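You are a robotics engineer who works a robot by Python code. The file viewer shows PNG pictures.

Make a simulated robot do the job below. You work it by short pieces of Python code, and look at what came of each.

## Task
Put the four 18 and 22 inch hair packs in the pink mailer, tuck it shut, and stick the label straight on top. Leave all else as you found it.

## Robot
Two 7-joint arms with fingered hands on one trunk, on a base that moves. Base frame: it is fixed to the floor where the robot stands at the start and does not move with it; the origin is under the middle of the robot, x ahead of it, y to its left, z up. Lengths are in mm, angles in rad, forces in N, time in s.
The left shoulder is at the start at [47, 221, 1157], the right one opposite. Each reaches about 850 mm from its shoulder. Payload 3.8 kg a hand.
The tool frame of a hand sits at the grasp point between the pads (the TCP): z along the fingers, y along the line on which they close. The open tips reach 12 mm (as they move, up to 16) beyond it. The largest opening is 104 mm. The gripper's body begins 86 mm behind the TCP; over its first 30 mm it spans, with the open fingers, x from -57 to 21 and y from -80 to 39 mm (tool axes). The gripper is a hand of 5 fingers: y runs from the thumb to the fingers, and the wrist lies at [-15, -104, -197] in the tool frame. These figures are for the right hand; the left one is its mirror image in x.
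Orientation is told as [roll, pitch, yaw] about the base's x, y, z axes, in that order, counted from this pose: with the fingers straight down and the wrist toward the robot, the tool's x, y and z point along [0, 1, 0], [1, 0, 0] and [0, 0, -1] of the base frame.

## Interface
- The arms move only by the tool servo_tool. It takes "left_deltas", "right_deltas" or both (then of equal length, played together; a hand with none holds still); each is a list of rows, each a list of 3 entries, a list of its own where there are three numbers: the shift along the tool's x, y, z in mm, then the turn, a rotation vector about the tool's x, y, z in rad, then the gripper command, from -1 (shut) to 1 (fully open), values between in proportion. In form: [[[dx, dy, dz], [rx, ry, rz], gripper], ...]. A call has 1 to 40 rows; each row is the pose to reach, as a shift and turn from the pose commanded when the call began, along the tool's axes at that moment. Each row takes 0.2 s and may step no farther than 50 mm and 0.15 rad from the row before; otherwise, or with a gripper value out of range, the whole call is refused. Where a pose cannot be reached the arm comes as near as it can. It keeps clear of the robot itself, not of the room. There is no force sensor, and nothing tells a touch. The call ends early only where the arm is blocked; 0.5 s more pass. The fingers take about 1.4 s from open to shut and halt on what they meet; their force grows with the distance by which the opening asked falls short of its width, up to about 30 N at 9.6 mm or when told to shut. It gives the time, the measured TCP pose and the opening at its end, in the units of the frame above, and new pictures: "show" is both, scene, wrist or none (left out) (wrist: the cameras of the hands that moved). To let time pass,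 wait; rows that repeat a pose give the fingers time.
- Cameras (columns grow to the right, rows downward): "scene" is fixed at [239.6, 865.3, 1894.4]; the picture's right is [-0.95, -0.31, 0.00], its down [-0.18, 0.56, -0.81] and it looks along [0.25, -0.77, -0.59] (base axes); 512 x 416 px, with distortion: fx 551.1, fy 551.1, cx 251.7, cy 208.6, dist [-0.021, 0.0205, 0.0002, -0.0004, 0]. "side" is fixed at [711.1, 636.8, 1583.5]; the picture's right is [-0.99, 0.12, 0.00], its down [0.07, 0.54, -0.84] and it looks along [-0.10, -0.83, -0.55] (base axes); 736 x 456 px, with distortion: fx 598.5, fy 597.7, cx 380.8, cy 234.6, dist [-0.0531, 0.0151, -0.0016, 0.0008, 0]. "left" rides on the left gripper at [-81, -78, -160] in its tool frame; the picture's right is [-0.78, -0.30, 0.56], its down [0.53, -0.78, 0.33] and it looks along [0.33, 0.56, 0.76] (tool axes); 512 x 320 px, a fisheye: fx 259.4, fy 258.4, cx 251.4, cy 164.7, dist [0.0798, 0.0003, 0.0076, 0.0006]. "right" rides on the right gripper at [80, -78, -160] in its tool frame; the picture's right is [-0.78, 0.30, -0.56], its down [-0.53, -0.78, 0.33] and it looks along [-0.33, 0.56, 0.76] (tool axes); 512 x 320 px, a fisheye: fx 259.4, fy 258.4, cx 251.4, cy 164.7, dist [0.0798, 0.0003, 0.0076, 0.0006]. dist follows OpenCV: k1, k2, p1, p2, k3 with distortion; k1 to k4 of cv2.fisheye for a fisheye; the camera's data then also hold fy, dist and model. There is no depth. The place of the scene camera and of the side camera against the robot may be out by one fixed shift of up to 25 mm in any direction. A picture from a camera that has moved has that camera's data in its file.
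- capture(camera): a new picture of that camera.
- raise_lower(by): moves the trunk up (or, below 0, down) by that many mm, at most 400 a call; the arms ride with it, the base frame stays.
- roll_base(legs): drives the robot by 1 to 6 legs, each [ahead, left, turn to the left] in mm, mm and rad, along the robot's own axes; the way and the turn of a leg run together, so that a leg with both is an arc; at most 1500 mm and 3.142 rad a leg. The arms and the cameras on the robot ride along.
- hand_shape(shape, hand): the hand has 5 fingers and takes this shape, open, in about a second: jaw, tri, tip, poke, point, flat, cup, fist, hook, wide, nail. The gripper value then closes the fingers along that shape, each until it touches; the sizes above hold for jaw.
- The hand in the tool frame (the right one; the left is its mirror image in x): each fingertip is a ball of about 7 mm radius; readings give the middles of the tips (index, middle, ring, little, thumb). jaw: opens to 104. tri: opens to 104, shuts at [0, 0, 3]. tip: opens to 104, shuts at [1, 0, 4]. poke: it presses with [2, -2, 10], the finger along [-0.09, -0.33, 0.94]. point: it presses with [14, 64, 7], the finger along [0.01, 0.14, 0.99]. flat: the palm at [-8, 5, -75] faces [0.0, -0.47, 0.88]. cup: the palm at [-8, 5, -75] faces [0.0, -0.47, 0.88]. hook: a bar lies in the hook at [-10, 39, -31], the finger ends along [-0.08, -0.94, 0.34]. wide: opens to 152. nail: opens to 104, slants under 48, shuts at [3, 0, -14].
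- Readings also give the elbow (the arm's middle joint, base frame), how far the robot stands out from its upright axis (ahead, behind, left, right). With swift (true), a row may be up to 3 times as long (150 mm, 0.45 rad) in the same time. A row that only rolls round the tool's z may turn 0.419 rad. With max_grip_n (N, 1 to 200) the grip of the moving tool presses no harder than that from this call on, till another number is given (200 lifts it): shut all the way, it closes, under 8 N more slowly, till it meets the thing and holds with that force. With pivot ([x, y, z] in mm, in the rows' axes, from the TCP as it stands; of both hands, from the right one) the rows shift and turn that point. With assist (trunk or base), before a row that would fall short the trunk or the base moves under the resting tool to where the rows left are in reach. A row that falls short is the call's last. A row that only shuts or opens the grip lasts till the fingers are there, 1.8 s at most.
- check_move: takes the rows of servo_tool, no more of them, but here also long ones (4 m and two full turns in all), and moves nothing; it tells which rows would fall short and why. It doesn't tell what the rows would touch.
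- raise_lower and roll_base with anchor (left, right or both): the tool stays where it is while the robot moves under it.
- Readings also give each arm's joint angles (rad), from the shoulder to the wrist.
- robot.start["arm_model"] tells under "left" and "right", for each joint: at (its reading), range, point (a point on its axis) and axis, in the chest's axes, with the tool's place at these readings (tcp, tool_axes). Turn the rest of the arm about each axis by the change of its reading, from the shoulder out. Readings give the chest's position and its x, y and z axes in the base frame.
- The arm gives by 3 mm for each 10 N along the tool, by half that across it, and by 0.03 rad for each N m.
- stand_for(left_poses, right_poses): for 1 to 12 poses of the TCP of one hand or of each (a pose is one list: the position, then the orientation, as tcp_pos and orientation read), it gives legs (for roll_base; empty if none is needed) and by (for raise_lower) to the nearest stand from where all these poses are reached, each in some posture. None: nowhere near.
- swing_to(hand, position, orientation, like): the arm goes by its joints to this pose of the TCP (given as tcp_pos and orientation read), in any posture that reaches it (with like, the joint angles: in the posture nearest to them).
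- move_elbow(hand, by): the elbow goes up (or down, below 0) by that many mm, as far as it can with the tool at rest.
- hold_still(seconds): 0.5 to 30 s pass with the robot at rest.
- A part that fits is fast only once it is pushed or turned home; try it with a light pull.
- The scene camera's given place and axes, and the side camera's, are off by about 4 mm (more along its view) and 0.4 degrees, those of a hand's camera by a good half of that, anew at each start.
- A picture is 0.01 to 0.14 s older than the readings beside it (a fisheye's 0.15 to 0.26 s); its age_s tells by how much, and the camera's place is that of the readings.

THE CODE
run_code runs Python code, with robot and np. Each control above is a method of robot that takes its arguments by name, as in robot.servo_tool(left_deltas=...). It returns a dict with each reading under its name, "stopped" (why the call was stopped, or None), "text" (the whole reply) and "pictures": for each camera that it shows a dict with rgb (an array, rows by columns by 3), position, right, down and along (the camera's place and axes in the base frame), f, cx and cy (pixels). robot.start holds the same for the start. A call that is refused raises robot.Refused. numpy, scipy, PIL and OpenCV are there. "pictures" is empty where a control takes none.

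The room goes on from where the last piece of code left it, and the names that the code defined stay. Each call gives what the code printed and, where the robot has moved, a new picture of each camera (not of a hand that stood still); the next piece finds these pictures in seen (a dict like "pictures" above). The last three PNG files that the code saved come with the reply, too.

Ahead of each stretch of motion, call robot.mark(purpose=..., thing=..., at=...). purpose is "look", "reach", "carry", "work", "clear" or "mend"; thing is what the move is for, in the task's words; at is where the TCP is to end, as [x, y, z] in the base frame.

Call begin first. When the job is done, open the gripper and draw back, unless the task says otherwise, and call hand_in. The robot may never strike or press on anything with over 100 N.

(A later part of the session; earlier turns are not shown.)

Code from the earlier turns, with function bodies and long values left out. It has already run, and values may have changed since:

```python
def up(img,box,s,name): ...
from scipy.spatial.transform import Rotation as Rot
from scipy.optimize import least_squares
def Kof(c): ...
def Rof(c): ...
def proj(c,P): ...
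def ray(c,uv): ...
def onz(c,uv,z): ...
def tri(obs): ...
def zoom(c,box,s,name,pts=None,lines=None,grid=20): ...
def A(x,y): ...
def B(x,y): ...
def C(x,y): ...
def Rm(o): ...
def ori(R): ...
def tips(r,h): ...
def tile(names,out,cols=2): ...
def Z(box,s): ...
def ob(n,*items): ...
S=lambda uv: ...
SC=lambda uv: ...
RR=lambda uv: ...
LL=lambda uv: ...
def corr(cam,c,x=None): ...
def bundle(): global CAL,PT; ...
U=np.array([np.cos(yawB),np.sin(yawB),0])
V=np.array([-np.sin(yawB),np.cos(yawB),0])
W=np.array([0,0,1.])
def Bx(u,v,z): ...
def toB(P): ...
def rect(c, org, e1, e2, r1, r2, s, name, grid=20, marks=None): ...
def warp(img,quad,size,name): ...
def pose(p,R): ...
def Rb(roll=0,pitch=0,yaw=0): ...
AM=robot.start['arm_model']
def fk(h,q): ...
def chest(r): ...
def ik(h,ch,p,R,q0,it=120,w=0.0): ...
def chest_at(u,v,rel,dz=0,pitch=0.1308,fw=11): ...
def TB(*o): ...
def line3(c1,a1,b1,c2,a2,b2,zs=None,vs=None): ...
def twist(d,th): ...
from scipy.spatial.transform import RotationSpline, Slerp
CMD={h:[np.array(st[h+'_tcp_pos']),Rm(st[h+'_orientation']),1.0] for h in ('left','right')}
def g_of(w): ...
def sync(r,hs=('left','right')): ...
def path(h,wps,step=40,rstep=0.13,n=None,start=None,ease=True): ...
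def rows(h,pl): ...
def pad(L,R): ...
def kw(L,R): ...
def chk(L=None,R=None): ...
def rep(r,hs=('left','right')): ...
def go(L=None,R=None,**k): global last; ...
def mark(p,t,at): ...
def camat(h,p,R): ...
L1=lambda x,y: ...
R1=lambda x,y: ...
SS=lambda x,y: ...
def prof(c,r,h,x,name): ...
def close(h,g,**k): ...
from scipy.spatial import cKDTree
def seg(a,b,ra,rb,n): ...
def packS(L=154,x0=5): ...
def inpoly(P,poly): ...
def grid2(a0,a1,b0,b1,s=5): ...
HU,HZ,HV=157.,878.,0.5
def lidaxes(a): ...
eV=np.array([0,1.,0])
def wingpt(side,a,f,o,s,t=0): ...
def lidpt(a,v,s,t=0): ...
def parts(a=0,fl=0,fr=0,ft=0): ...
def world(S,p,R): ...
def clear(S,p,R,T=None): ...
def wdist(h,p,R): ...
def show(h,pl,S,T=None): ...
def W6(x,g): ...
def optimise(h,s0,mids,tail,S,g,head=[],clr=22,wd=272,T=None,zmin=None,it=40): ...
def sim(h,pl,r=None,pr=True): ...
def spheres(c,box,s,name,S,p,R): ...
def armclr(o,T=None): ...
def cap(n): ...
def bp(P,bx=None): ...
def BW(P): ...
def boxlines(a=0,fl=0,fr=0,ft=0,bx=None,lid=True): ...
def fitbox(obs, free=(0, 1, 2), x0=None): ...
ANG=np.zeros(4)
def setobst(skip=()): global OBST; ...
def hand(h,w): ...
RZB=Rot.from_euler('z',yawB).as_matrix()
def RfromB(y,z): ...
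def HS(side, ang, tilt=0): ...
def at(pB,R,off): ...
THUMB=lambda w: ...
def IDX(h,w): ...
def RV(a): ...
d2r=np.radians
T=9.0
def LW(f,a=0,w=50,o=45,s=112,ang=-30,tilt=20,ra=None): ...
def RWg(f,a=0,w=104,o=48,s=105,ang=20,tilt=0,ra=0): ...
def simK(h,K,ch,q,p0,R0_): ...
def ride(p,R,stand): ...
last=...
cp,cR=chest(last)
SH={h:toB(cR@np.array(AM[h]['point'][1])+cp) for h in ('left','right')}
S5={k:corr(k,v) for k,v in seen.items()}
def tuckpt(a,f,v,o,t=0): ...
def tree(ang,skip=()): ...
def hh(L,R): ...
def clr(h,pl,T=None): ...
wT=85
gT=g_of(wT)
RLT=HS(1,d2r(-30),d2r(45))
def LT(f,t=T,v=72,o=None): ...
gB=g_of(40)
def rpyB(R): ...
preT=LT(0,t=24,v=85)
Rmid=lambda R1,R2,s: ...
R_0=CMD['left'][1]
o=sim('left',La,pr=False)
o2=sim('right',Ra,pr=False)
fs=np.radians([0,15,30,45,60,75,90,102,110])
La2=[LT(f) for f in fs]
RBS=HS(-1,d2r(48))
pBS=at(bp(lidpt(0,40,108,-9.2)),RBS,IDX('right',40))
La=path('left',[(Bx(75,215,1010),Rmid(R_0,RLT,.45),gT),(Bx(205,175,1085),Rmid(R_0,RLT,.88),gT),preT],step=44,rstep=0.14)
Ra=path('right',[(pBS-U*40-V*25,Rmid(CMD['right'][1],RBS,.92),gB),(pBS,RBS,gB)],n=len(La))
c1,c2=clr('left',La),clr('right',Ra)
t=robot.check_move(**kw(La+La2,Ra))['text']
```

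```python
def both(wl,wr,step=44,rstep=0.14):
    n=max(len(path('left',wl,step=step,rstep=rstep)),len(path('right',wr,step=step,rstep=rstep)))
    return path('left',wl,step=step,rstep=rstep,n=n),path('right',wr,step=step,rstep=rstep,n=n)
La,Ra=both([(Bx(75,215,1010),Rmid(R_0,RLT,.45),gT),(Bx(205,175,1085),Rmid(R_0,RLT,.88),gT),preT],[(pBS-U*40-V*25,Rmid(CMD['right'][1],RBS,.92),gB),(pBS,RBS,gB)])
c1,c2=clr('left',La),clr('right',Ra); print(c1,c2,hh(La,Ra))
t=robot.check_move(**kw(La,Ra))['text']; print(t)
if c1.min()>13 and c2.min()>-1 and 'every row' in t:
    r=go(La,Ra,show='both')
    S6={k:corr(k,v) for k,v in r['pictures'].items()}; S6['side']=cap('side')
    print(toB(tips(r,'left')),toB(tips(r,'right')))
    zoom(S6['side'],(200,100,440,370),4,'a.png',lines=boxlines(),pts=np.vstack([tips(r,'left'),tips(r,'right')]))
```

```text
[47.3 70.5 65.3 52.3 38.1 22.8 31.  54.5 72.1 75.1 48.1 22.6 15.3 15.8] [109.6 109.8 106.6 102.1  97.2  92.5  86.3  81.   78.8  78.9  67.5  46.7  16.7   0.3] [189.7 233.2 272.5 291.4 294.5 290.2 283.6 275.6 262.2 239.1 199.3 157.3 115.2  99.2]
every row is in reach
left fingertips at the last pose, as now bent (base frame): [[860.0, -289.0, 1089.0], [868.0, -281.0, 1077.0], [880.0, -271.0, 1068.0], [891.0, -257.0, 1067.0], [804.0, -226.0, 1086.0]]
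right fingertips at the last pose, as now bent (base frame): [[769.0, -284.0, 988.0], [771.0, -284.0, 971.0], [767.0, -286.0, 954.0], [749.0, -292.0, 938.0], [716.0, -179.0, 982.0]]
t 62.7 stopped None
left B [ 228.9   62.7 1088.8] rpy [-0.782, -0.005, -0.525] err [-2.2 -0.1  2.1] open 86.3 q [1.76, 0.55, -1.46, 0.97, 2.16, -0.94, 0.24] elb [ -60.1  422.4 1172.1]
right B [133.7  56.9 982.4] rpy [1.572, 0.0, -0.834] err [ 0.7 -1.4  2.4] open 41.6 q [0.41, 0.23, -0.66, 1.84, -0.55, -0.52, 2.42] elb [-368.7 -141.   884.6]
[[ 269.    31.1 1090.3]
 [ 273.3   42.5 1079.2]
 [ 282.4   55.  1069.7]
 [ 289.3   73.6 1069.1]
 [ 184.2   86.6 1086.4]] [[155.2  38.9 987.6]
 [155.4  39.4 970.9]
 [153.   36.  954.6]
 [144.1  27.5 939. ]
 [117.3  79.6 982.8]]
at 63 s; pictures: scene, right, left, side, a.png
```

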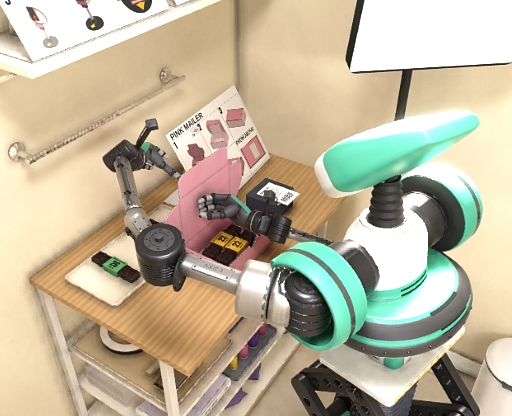

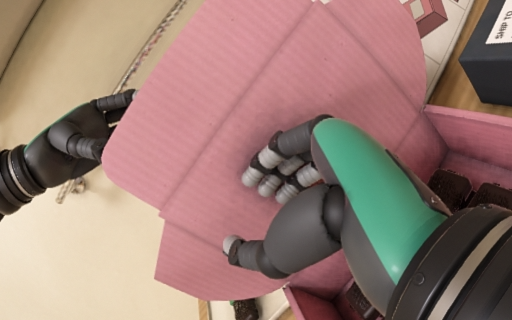

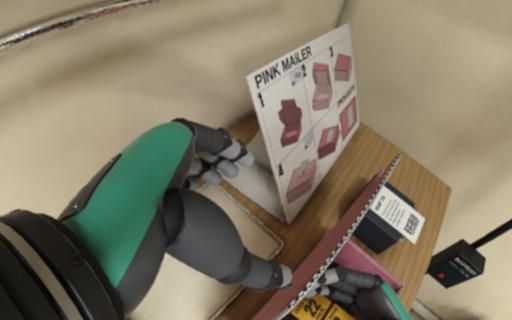

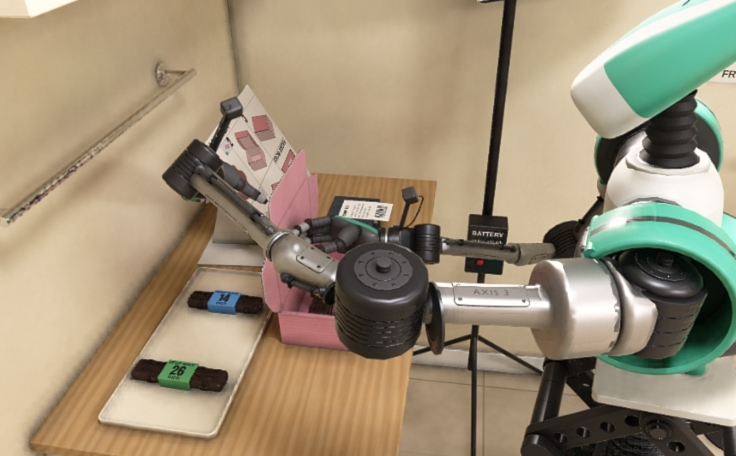

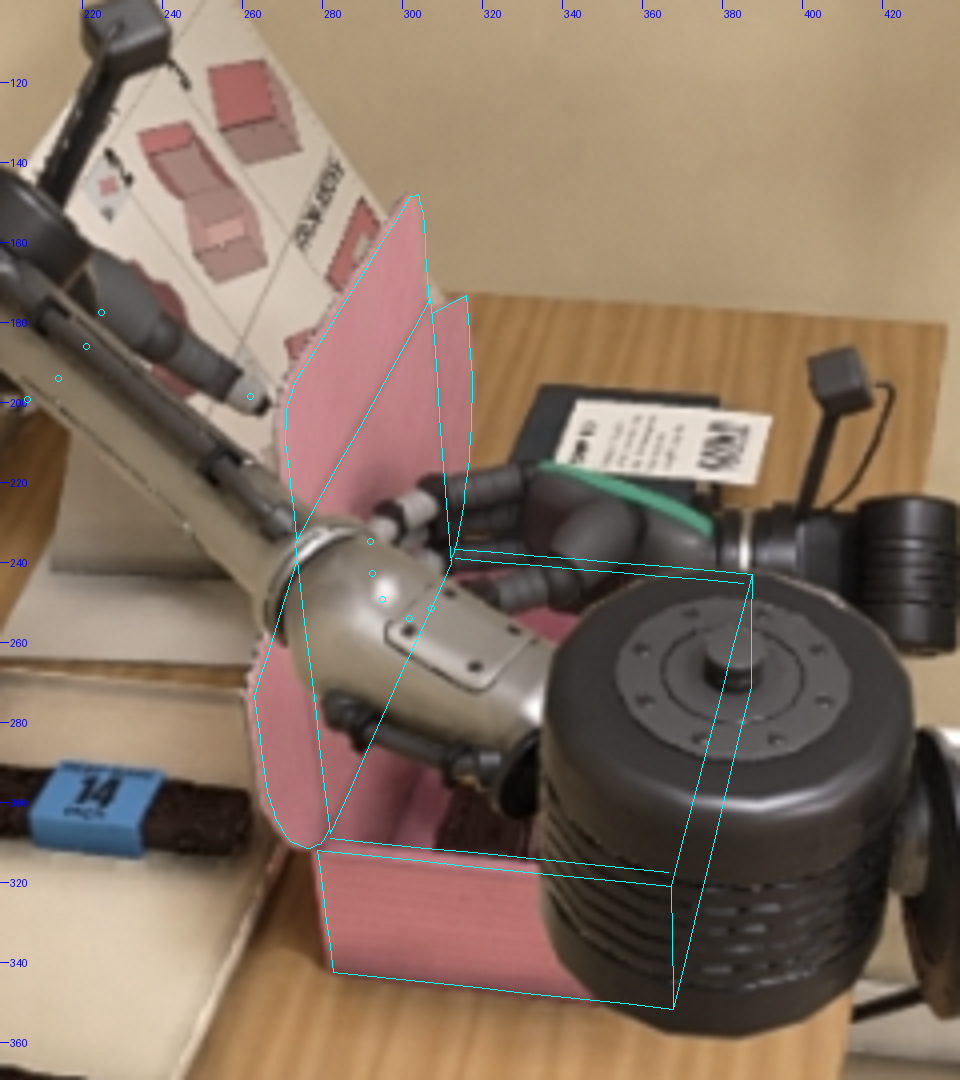

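```python
mark('work','tuck flap of the pink mailer',LT(d2r(110))[0])
r=go([LT(d2r(0),v=76),LT(d2r(15),v=73),LT(d2r(30)),LT(d2r(45)),LT(d2r(60))],show='wrist')
def views(ang=None,boxL=(200,100,512,320),boxR=(60,0,460,320),boxS=(200,100,440,370)):
    global VW
    ang=ANG if ang is None else ang
    VW={k:cap(k) for k in ('side','scene','left','right')}
    zoom(VW['side'],boxS,4,'a.png',lines=boxlines(*ang))
    zoom(VW['left'],boxL,3.5,'b.png',lines=boxlines(*ang))
    zoom(VW['right'],boxR,3.2,'c.png',lines=boxlines(*ang))
views((0,0,0,d2r(60)))
```

```text
t 64.2 stopped None
left B [ 169.9   49.9 1070.4] rpy [-0.784, -0.001, -0.524] err [ 0.  -0.2  4.9] open 83.2 q [1.77, 0.72, -1.55, 1.36, 2.07, -0.77, 0.46] elb [ -76.1  466.2 1173.1]
at 64 s; pictures: scene, right, left, side, a.png, b.png, c.png
```

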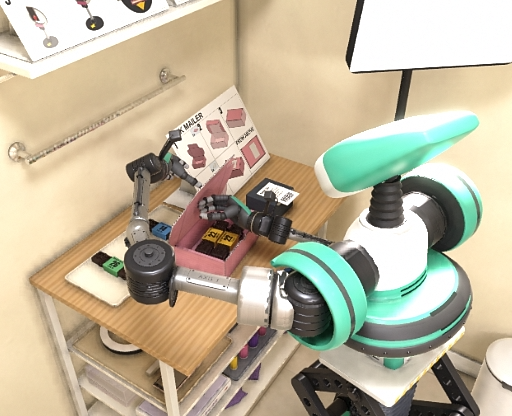

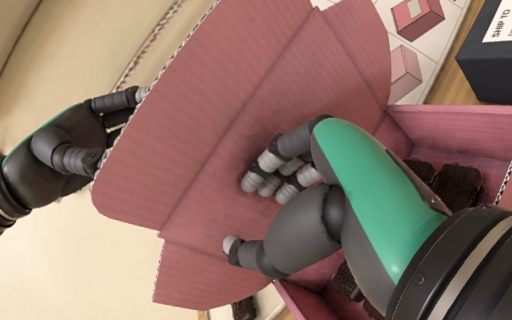

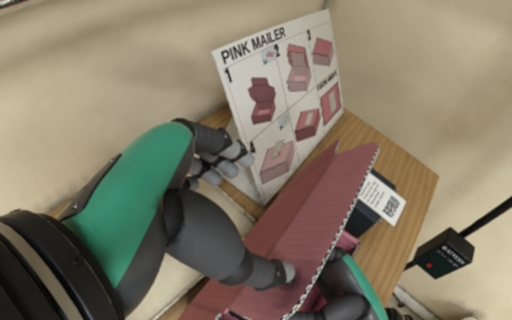

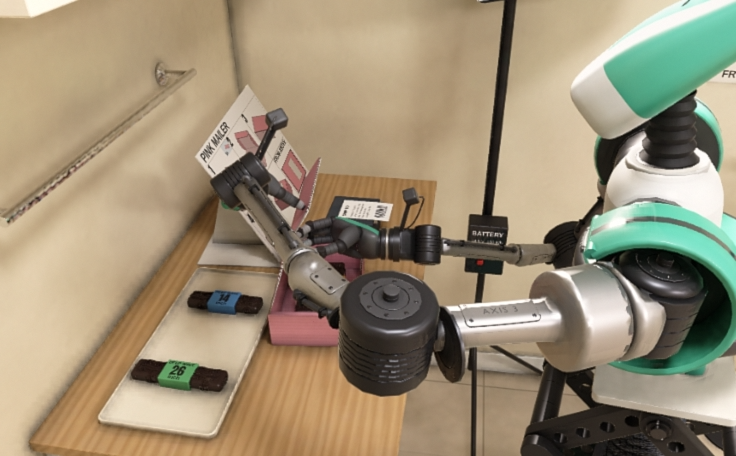

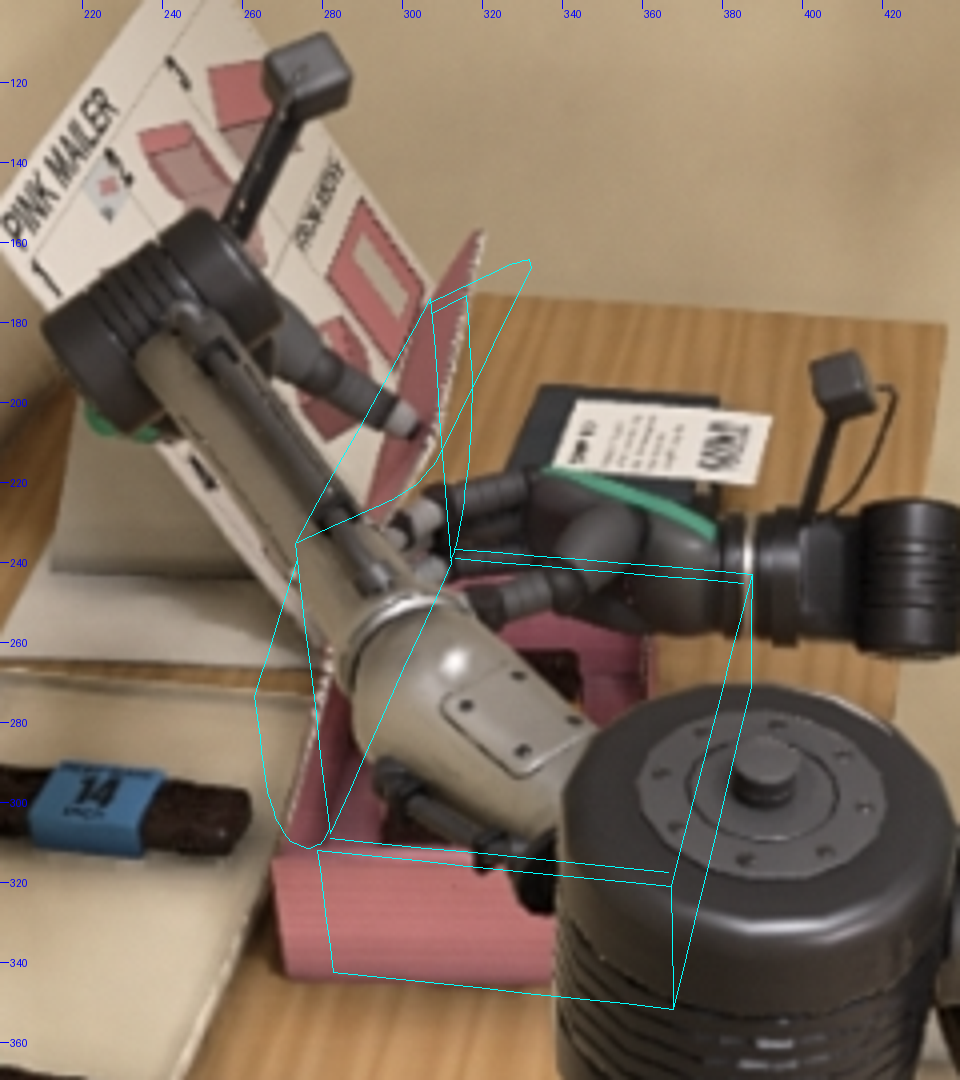

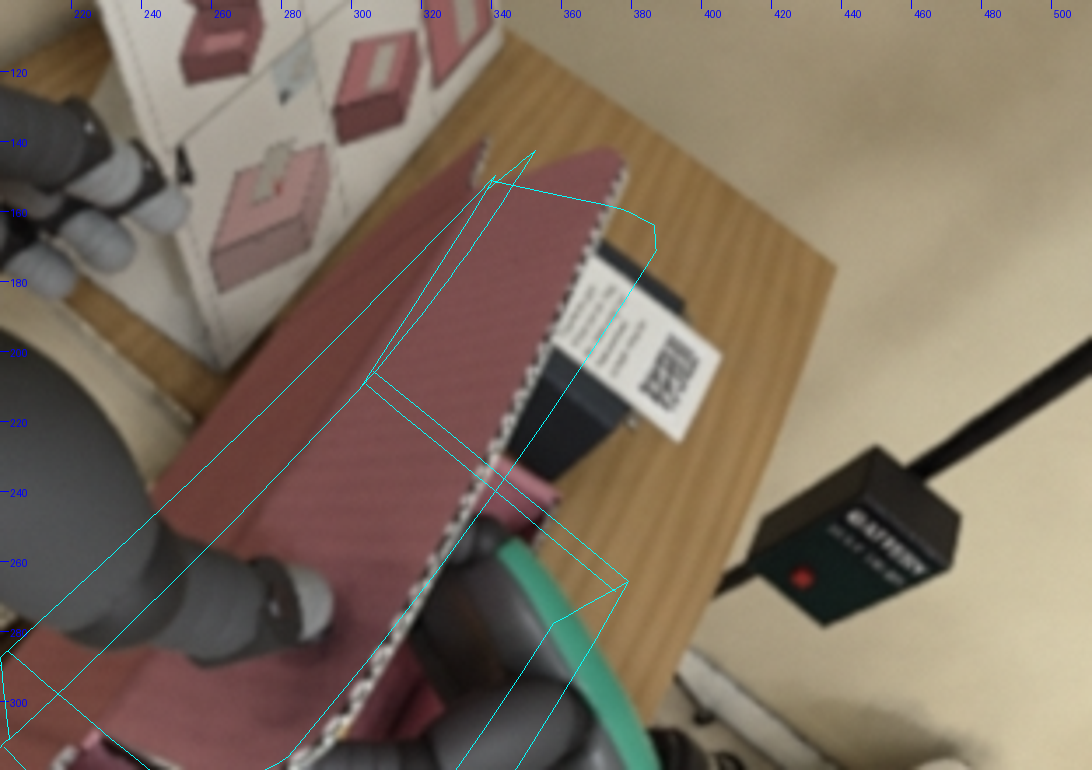

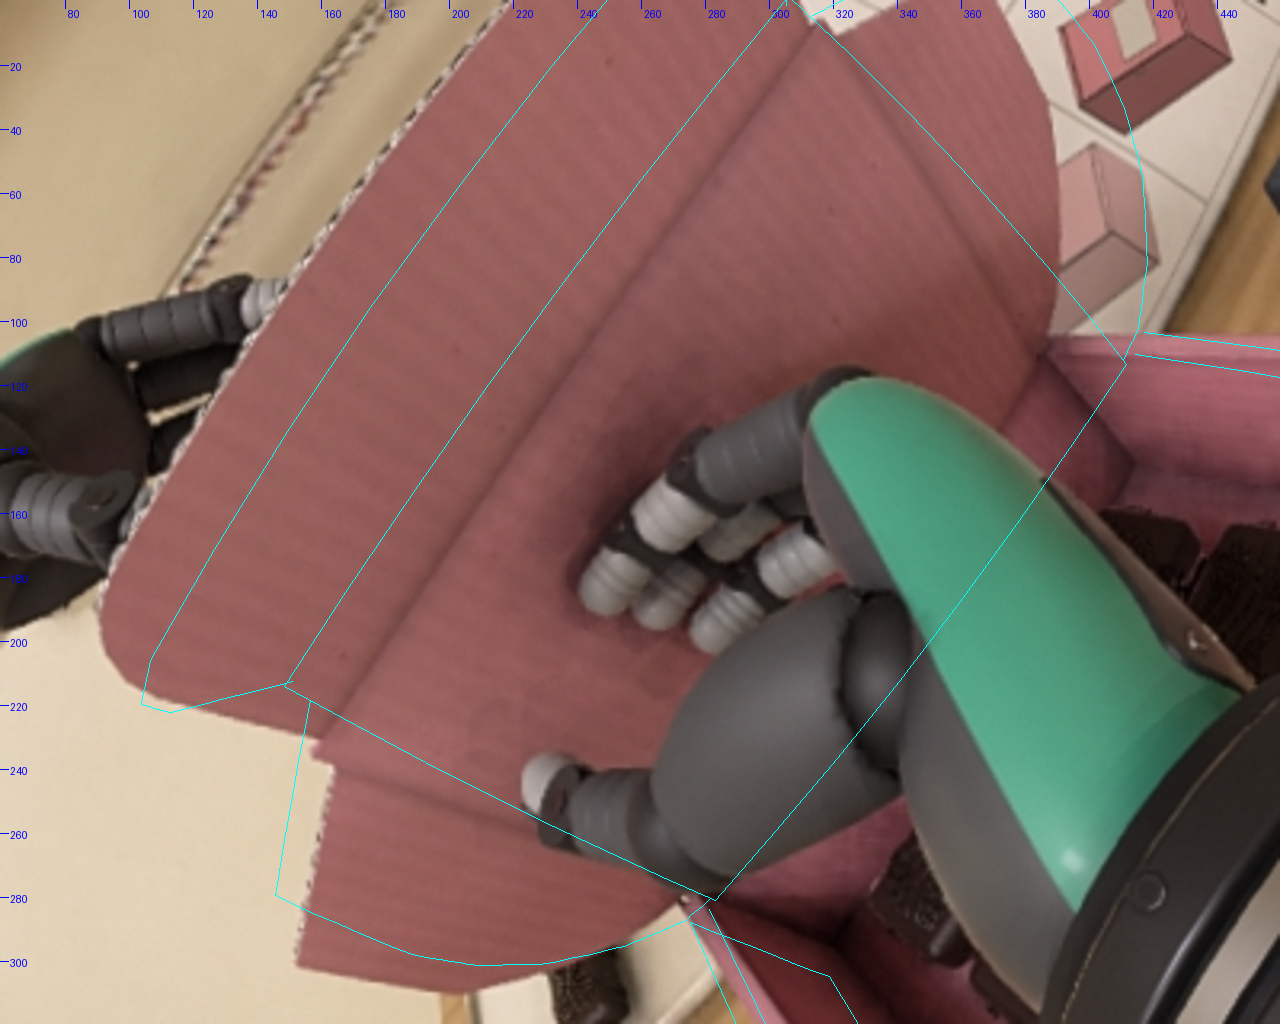

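```python
zs=Z((200,100),4); zl=Z((200,100),3.5); zr=Z((60,0),3.2)
LP=lambda v,s:(lambda x:lidpt(x[3],np.array(float(v)),np.array(float(s))))
WP=lambda side,o,s:(lambda x:wingpt(side,x[3],x[4] if side>0 else x[5],np.array(float(o)),np.array(float(s))))
TP=lambda v,o:(lambda x:tuckpt(x[3],x[6],np.array(float(v)),np.array(float(o))))
obs=[(VW['side'],zs(284,978),(159,123.5,805)),(VW['side'],zs(272,856),(159,123.5,878)),
(VW['right'],zr(1043,352),LP(-110.5,0)),(VW['right'],zr(1133,470),(155.5,-114.5,808)),(VW['right'],zr(322,740),LP(108,153.8)),(VW['right'],zr(812,25),LP(-108,153.8)),
(VW['right'],zr(296,966),WP(1,65,124)),(VW['right'],zr(683,900),(159,123.5,878)),
(VW['left'],zl(487,136),WP(-1,65,124)),(VW['left'],zl(562,498),(0,-123.5,878)),(VW['left'],zl(622,154),TP(-102,60)),(VW['side'],zs(483,231),TP(-102,60)),(VW['right'],zr(112,668),TP(102,60))]
x=fitbox(obs,free=range(7)); BOX=x[:3].copy(); ANG=x[3:].copy(); setobst()
print(bp([(159,123.5,805),(159,-123.5,805),(0,123.5,805),(0,-123.5,805)]))
views(boxS=(180,100,440,380))
print(toB(tips(last,'left')),toB(tips(last,'right')))
```

```text
fit [40.  -5.5] deg [ 6.8 17.3  4.5 -1.5 19.7] res [ 2.1 -1.7  0.9 -1.5 -5.   1.8 -2.  -4.  -3.3 -2.5 -1.4 -1.2 -1.4  0.5 -3.8 -2.6  1.3 -1.3  0.  -1.4  3.3  2.3  3.2  0.2 -4.7 -2.1]
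[[ 183.9  126.6  805. ]
 [ 213.1 -118.7  805. ]
 [  26.   107.8  805. ]
 [  55.2 -137.5  805. ]]
[[ 210.1   18.3 1071.7]
 [ 214.2   29.7 1060.6]
 [ 223.3   42.1 1051. ]
 [ 230.2   60.7 1050.4]
 [ 125.6   70.7 1070.1]] [[149.8  41.2 985.1]
 [153.2  37.8 967.7]
 [150.7  34.4 951.4]
 [141.7  26.  935.8]
 [115.4  78.2 979.8]]
at 64 s; pictures: a.png, b.png, c.png
```

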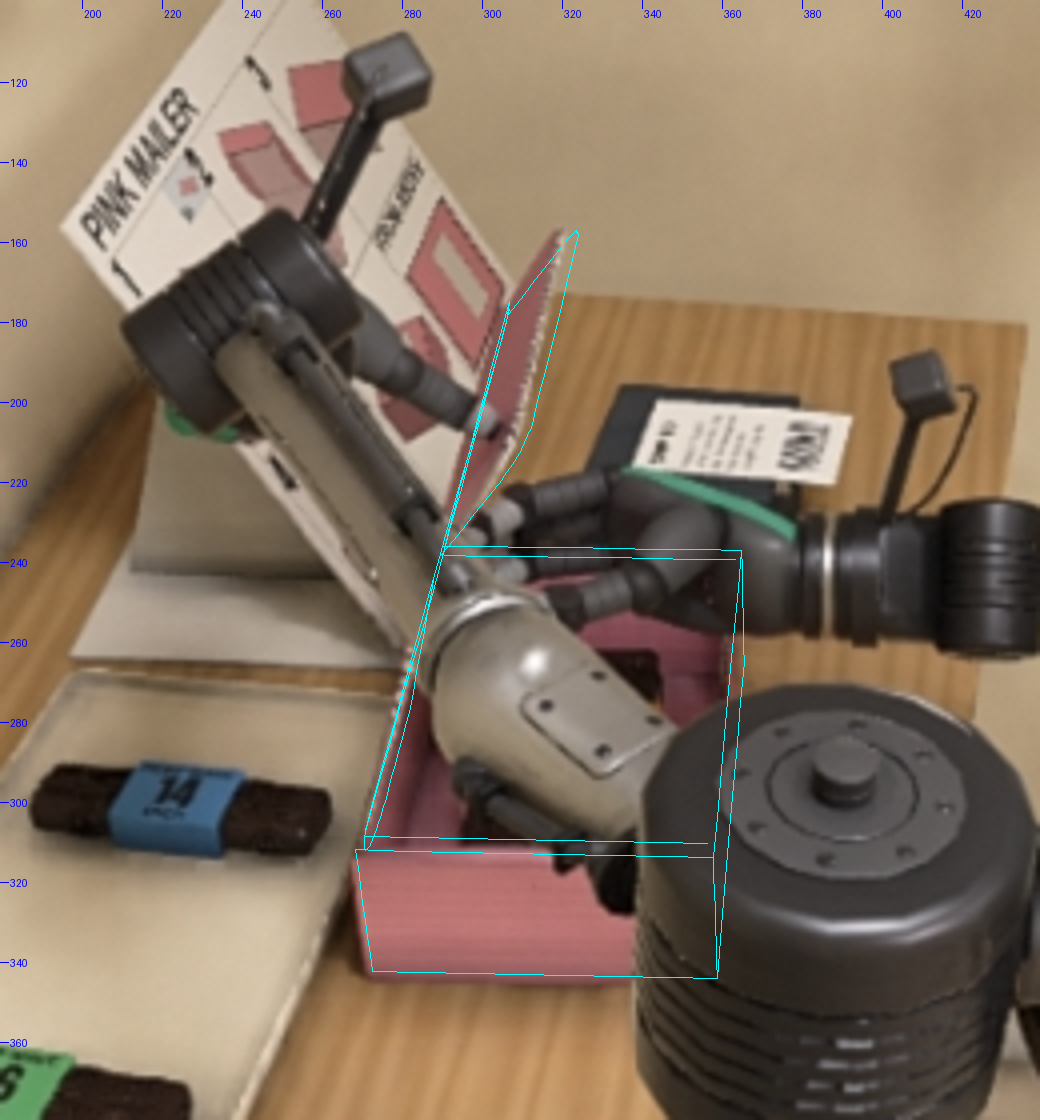

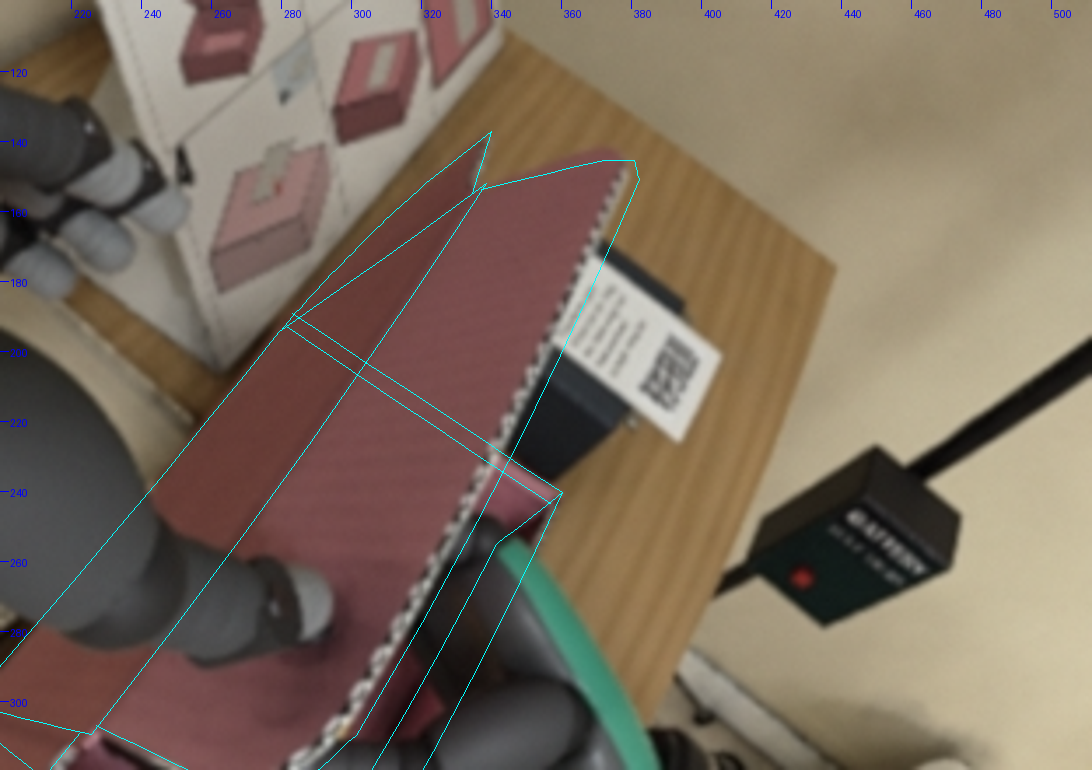

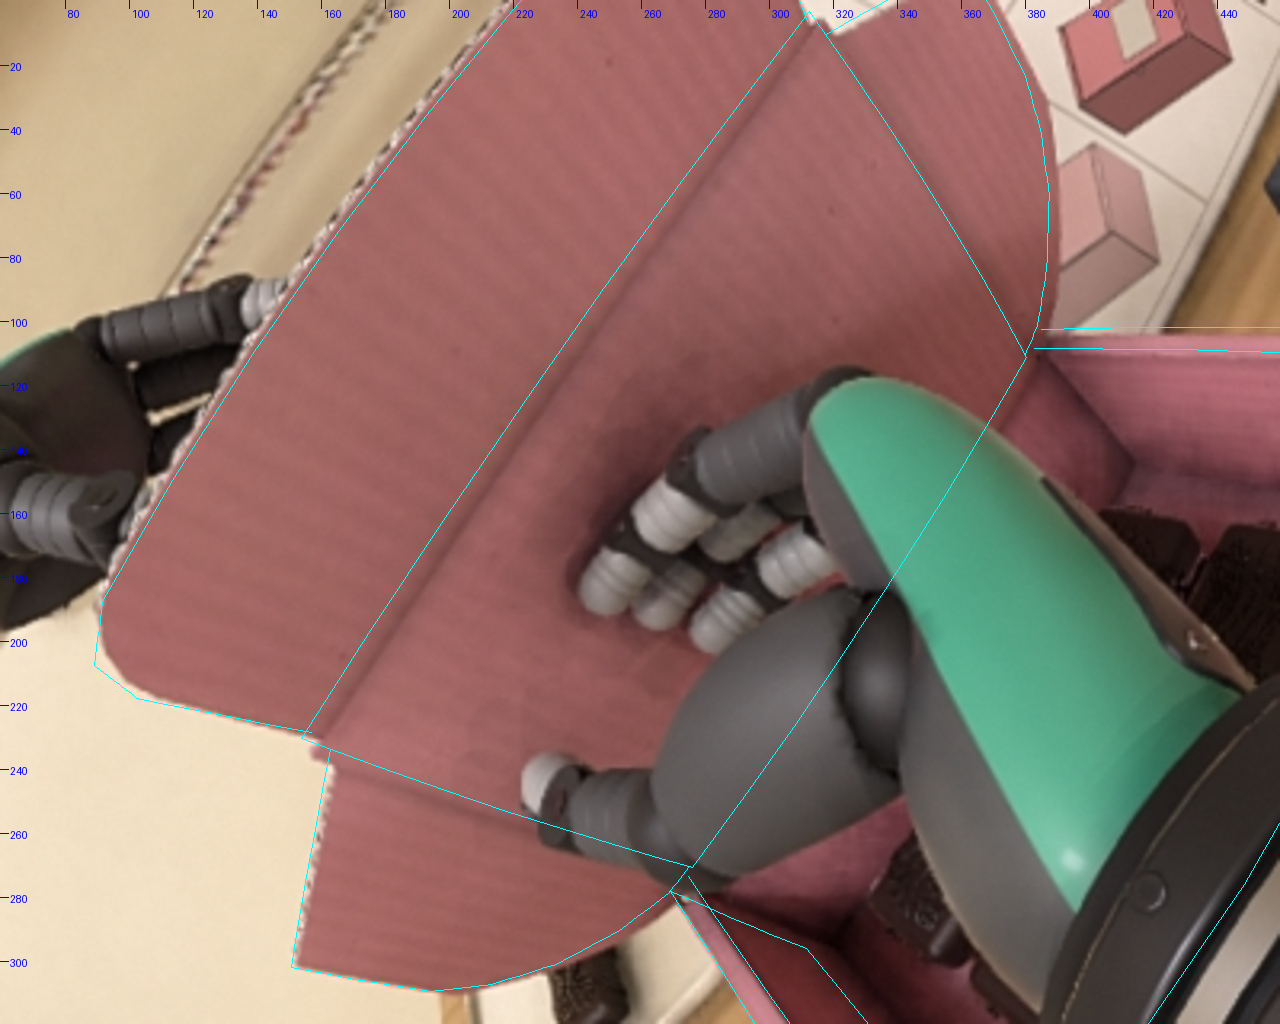

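```python
rep(last); print(last['right_fingertips'],last['left_fingertips'],last['chest position'],last['robot x, y, heading'])
def fit6(obs):
    def f(y):
        x=np.r_[y[:2],y[2:7]/100]; Rr=Rot.from_rotvec([y[8]/100,y[9]/100,0]).as_matrix(); c0=np.array([190,0,805.])
        return np.concatenate([proj(c,BW(c0+Rr@(bp(fn(x) if callable(fn) else fn,x[:3])-c0)+[0,0,y[7]]))[0]-uv for c,uv,fn in obs])
    s=least_squares(f,np.r_[BOX[:2],BOX[2]*100,ANG*100,0,0,0]); y=s.x; print(y[:2],np.degrees(y[2:7]/100),'dz',y[7],'tilt',np.degrees(y[8:]/100),np.round(s.fun,1))
fit6(obs)
zoom(VW['scene'],(140,140,300,300),7,'a.png',lines=boxlines(*ANG))
zoom(VW['side'],(240,230,380,360),8,'b.png')
zoom(VW['right'],(330,60,512,260),5.5,'c.png')
```

```text
t 64.2 stopped None
left B [ 169.9   49.9 1070.4] rpy [-0.784, -0.001, -0.524] err [ 0.  -0.2  4.9] open 83.2 q [1.77, 0.72, -1.55, 1.36, 2.07, -0.77, 0.46] elb [ -76.1  466.2 1173.1]
right B [131.6  55.4 979.3] rpy [1.57, 0.004, -0.839] err [-1.4 -2.9 -0.7] open 38.6 q [0.4, 0.23, -0.66, 1.85, -0.55, -0.52, 2.42] elb [-372.8 -137.7  884.4]
[[5.9, 22.7, 4.0], [-11.5, 27.6, 4.3], [-27.8, 28.5, 0.2], [-43.4, 28.8, -12.1], [0.4, -27.8, 3.1]] [[-6.0, 50.6, 4.2], [10.3, 48.5, 3.6], [27.9, 50.1, -0.4], [42.2, 46.8, -13.8], [-2.7, -48.7, 3.1]] [215.2, 13.0, 1161.4] [204.7, 20.8, -0.51]
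[39.7 -5.8] [ 6.3 15.1  2.  -2.8 17.1] dz -3.9117768910088233 tilt [-0.3 -1.1] [ 2.  -0.2  1.5  0.4 -1.9  3.2  0.2 -3.2  0.3 -0.1 -0.6  1.5  2.  -0.7 -0.4 -1.2  0.5 -0.5 -0.5  1.3  0.1  1.4  1.2  0.5 -1.4 -1.3]
at 64 s; pictures: a.png, b.png, c.png
```

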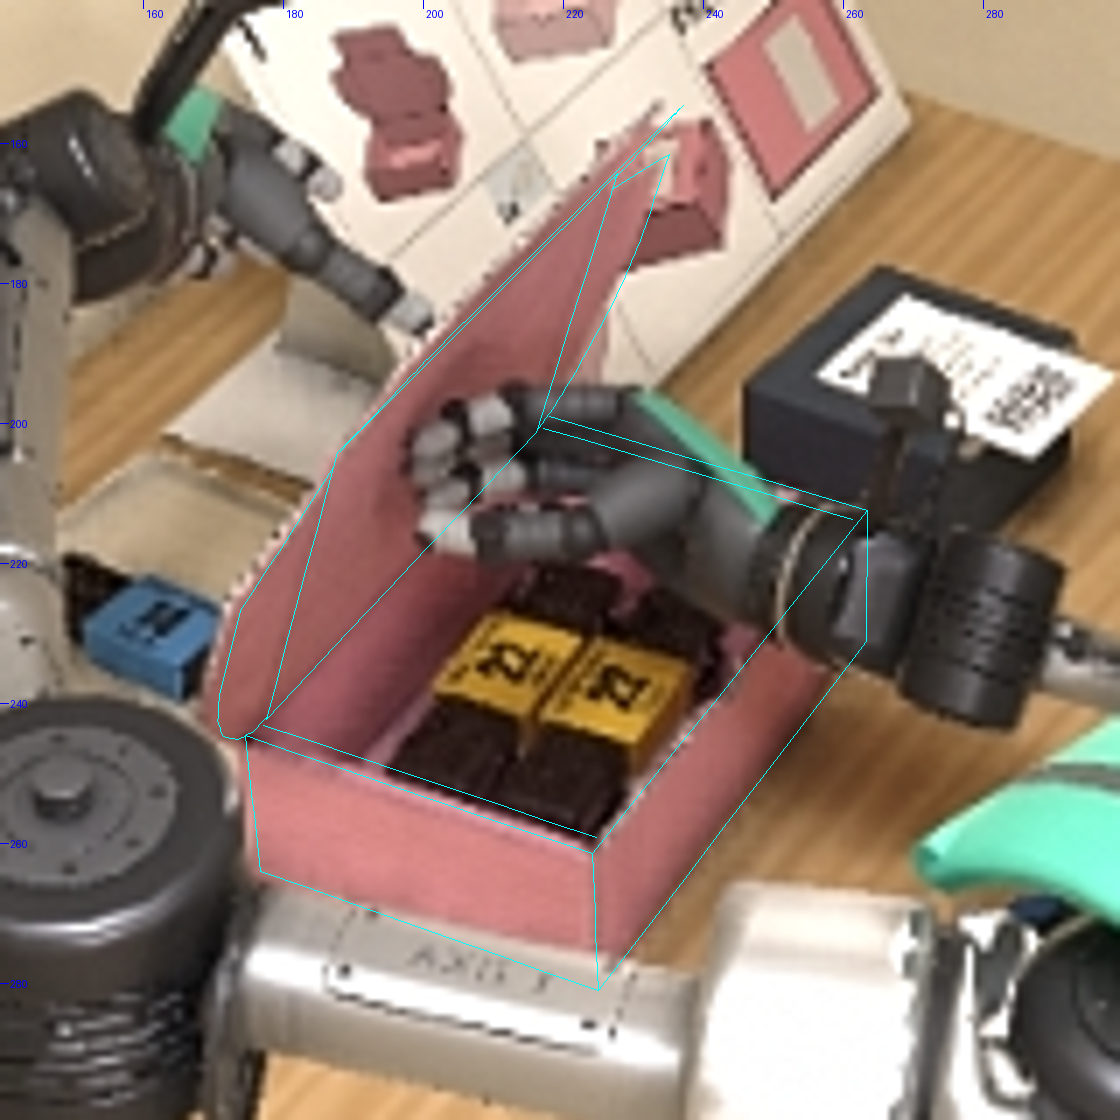

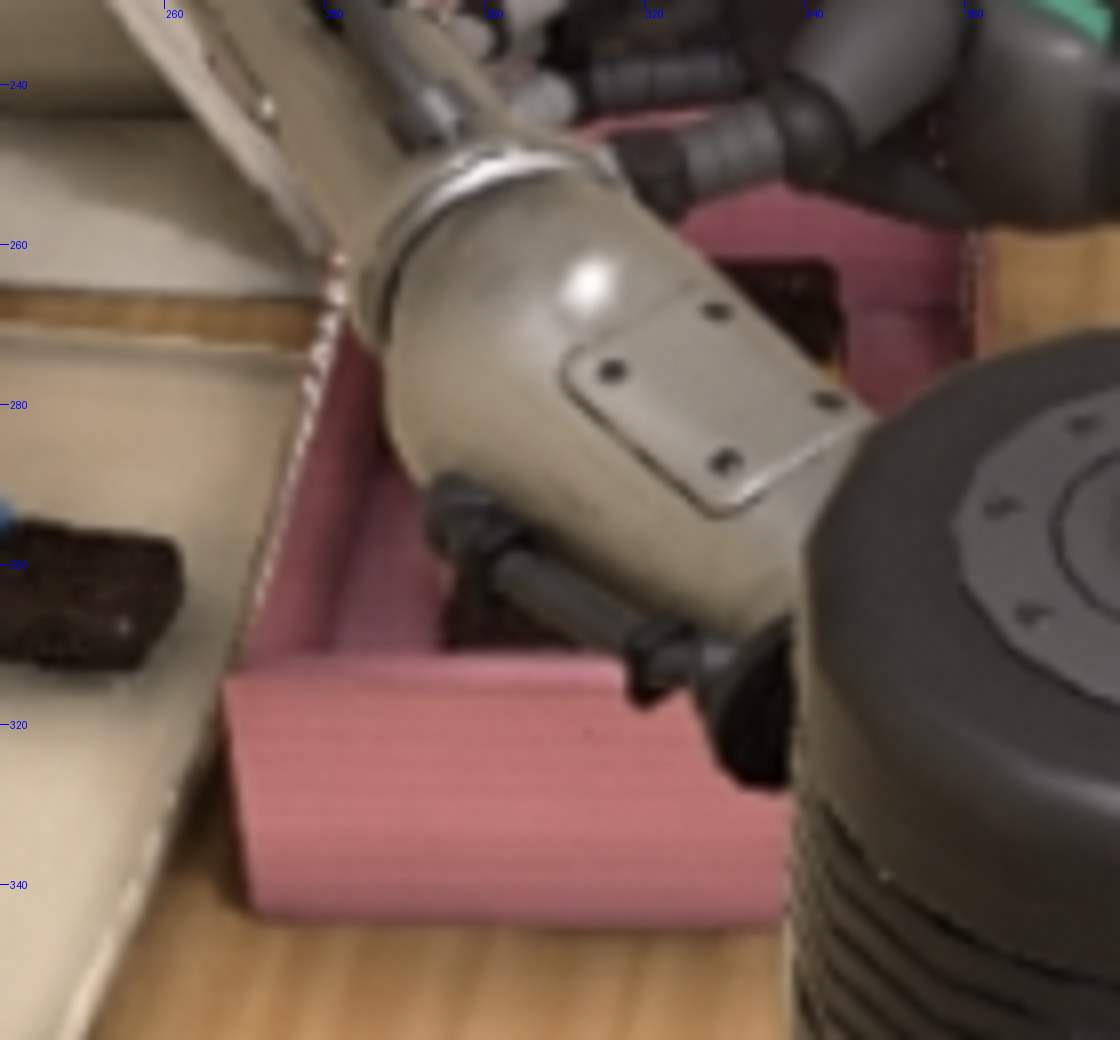

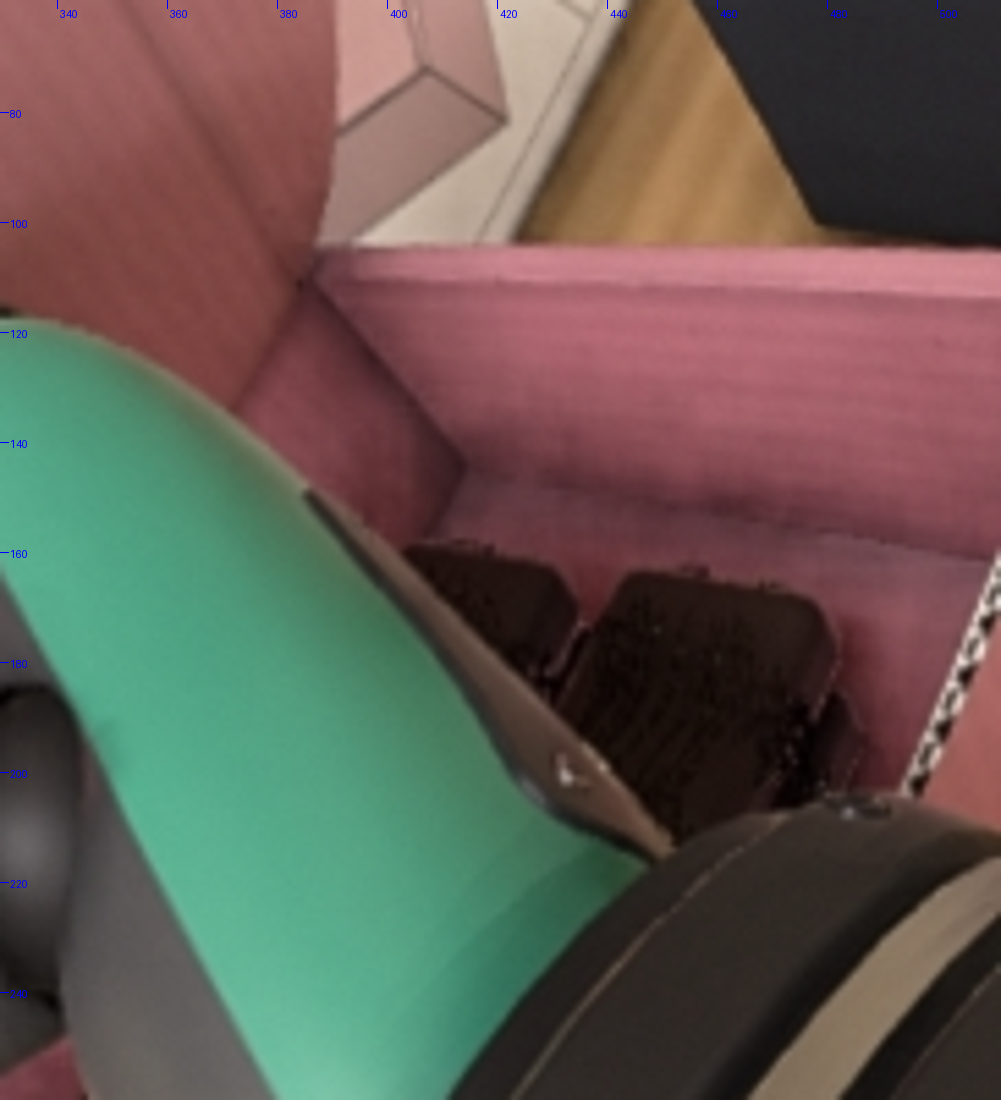

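```python
def ibp(P,bx=None):
    bx=BOX if bx is None else bx
    P=np.array(P,float); c,s=np.cos(bx[2]),np.sin(bx[2]); Q=P.copy(); du=P[...,0]-79-bx[0]; dv=P[...,1]-bx[1]
    Q[...,0]=79+c*du+s*dv; Q[...,1]=-s*du+c*dv; return Q
def onlid(P,a):
    e,n=lidaxes(a); d=ibp(P)-[HU,HV,HZ]; return np.array([d[1],d@e,-(d@n)])
def ontuck(P,a,f):
    e,n=lidaxes(a); d=ibp(P)-[HU,HV,HZ]-153.8*e; return np.array([d[1],d@(e*np.cos(f)+n*np.sin(f)),d@(e*np.sin(f)-n*np.cos(f))])
tl,tr=toB(tips(last,'left')),toB(tips(last,'right'))
print(BOX,np.degrees(ANG))
for a_,f_ in ((17.3,19.7),(16,19),(15,18)):
    print(a_,f_,onlid(tr[0],d2r(a_)),onlid(tr[1],d2r(a_)),ontuck(tl[4],d2r(a_),d2r(f_)))
```

```text
[40.  -5.5  0.1] [17.3  4.5 -1.5 19.7]
17.3 19.7 [ 42.3 114.7  -8.2] [ 38.5  97.2 -10.5] [74.4 46.2 13.9]
16 19 [ 42.3 114.5 -10.8] [ 38.5  96.9 -12.7] [74.4 47.7  8.9]
15 18 [ 42.3 114.3 -12.8] [ 38.5  96.7 -14.4] [74.4 48.8  4.7]
at 64 s; pictures: none, as the robot has not moved
```

```python
ANG=np.radians([17,0,0,16.]); a_=ANG[0]
def dirW(d): return BW(bp(np.array(d)+[79,0,0]))-BW(bp([79.,0,0]))
e_,n_=lidaxes(a_)
def LT2(f,o,t=T,v=74,dz=-3.0): return at(bp(tuckpt(a_,f,v,o,t)),RLT,THUMB(wT))+W*dz,RLT,gT
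print(toB(LT2(d2r(16),47)[0]),toB(CMD['left'][0]))
off=CMD['left'][0]-LT2(d2r(16),47)[0]; print(off)
pR_=CMD['right'][0]
Lw=[LT2(d2r(f),o) for f,o in ((19,47),(25,47),(33,46.5),(42,46))]
Rw=[(pR_+dirW(e_*s+eV*s*0.5),RBS,gB) for s in (9,17,21,21)]
print([toB(p) for p,_,_ in Lw],hh(Lw,Rw))
r=go(Lw,Rw); print(r['right_fingertips'][0],r['left_fingertips'][4])
views((a_,0,0,d2r(42)),boxS=(180,100,440,380))
```

```text
[ 169.2   47.  1068.3] [ 169.8   50.1 1065.5]
[ 1.4  2.8 -2.8]
[array([ 166.9,   46.7, 1067.3]), array([ 162.5,   46.2, 1064.9]), array([ 157.5,   45.6, 1060.8]), array([ 152.6,   45. , 1055.4])] [64.4 55.3 47.4 41.5]
t 65.5 stopped None
left B [ 151.8   45.8 1059.5] rpy [-0.785, 0.003, -0.524] err [-0.8  0.8  4.1] open 86.0 q [1.77, 0.75, -1.57, 1.45, 2.03, -0.73, 0.52] elb [ -77.4  475.6 1169.5]
right B [123.3  66.8 996. ] rpy [1.566, 0.004, -0.84] err [-2.4 -1.2 -4.1] open 41.0 q [0.41, 0.23, -0.68, 1.9, -0.52, -0.59, 2.38] elb [-369.2 -139.   885.3]
[5.7, 29.0, 3.9] [0.8, -51.8, 4.1]
at 66 s; pictures: scene, right, left, side, a.png, b.png, c.png
```

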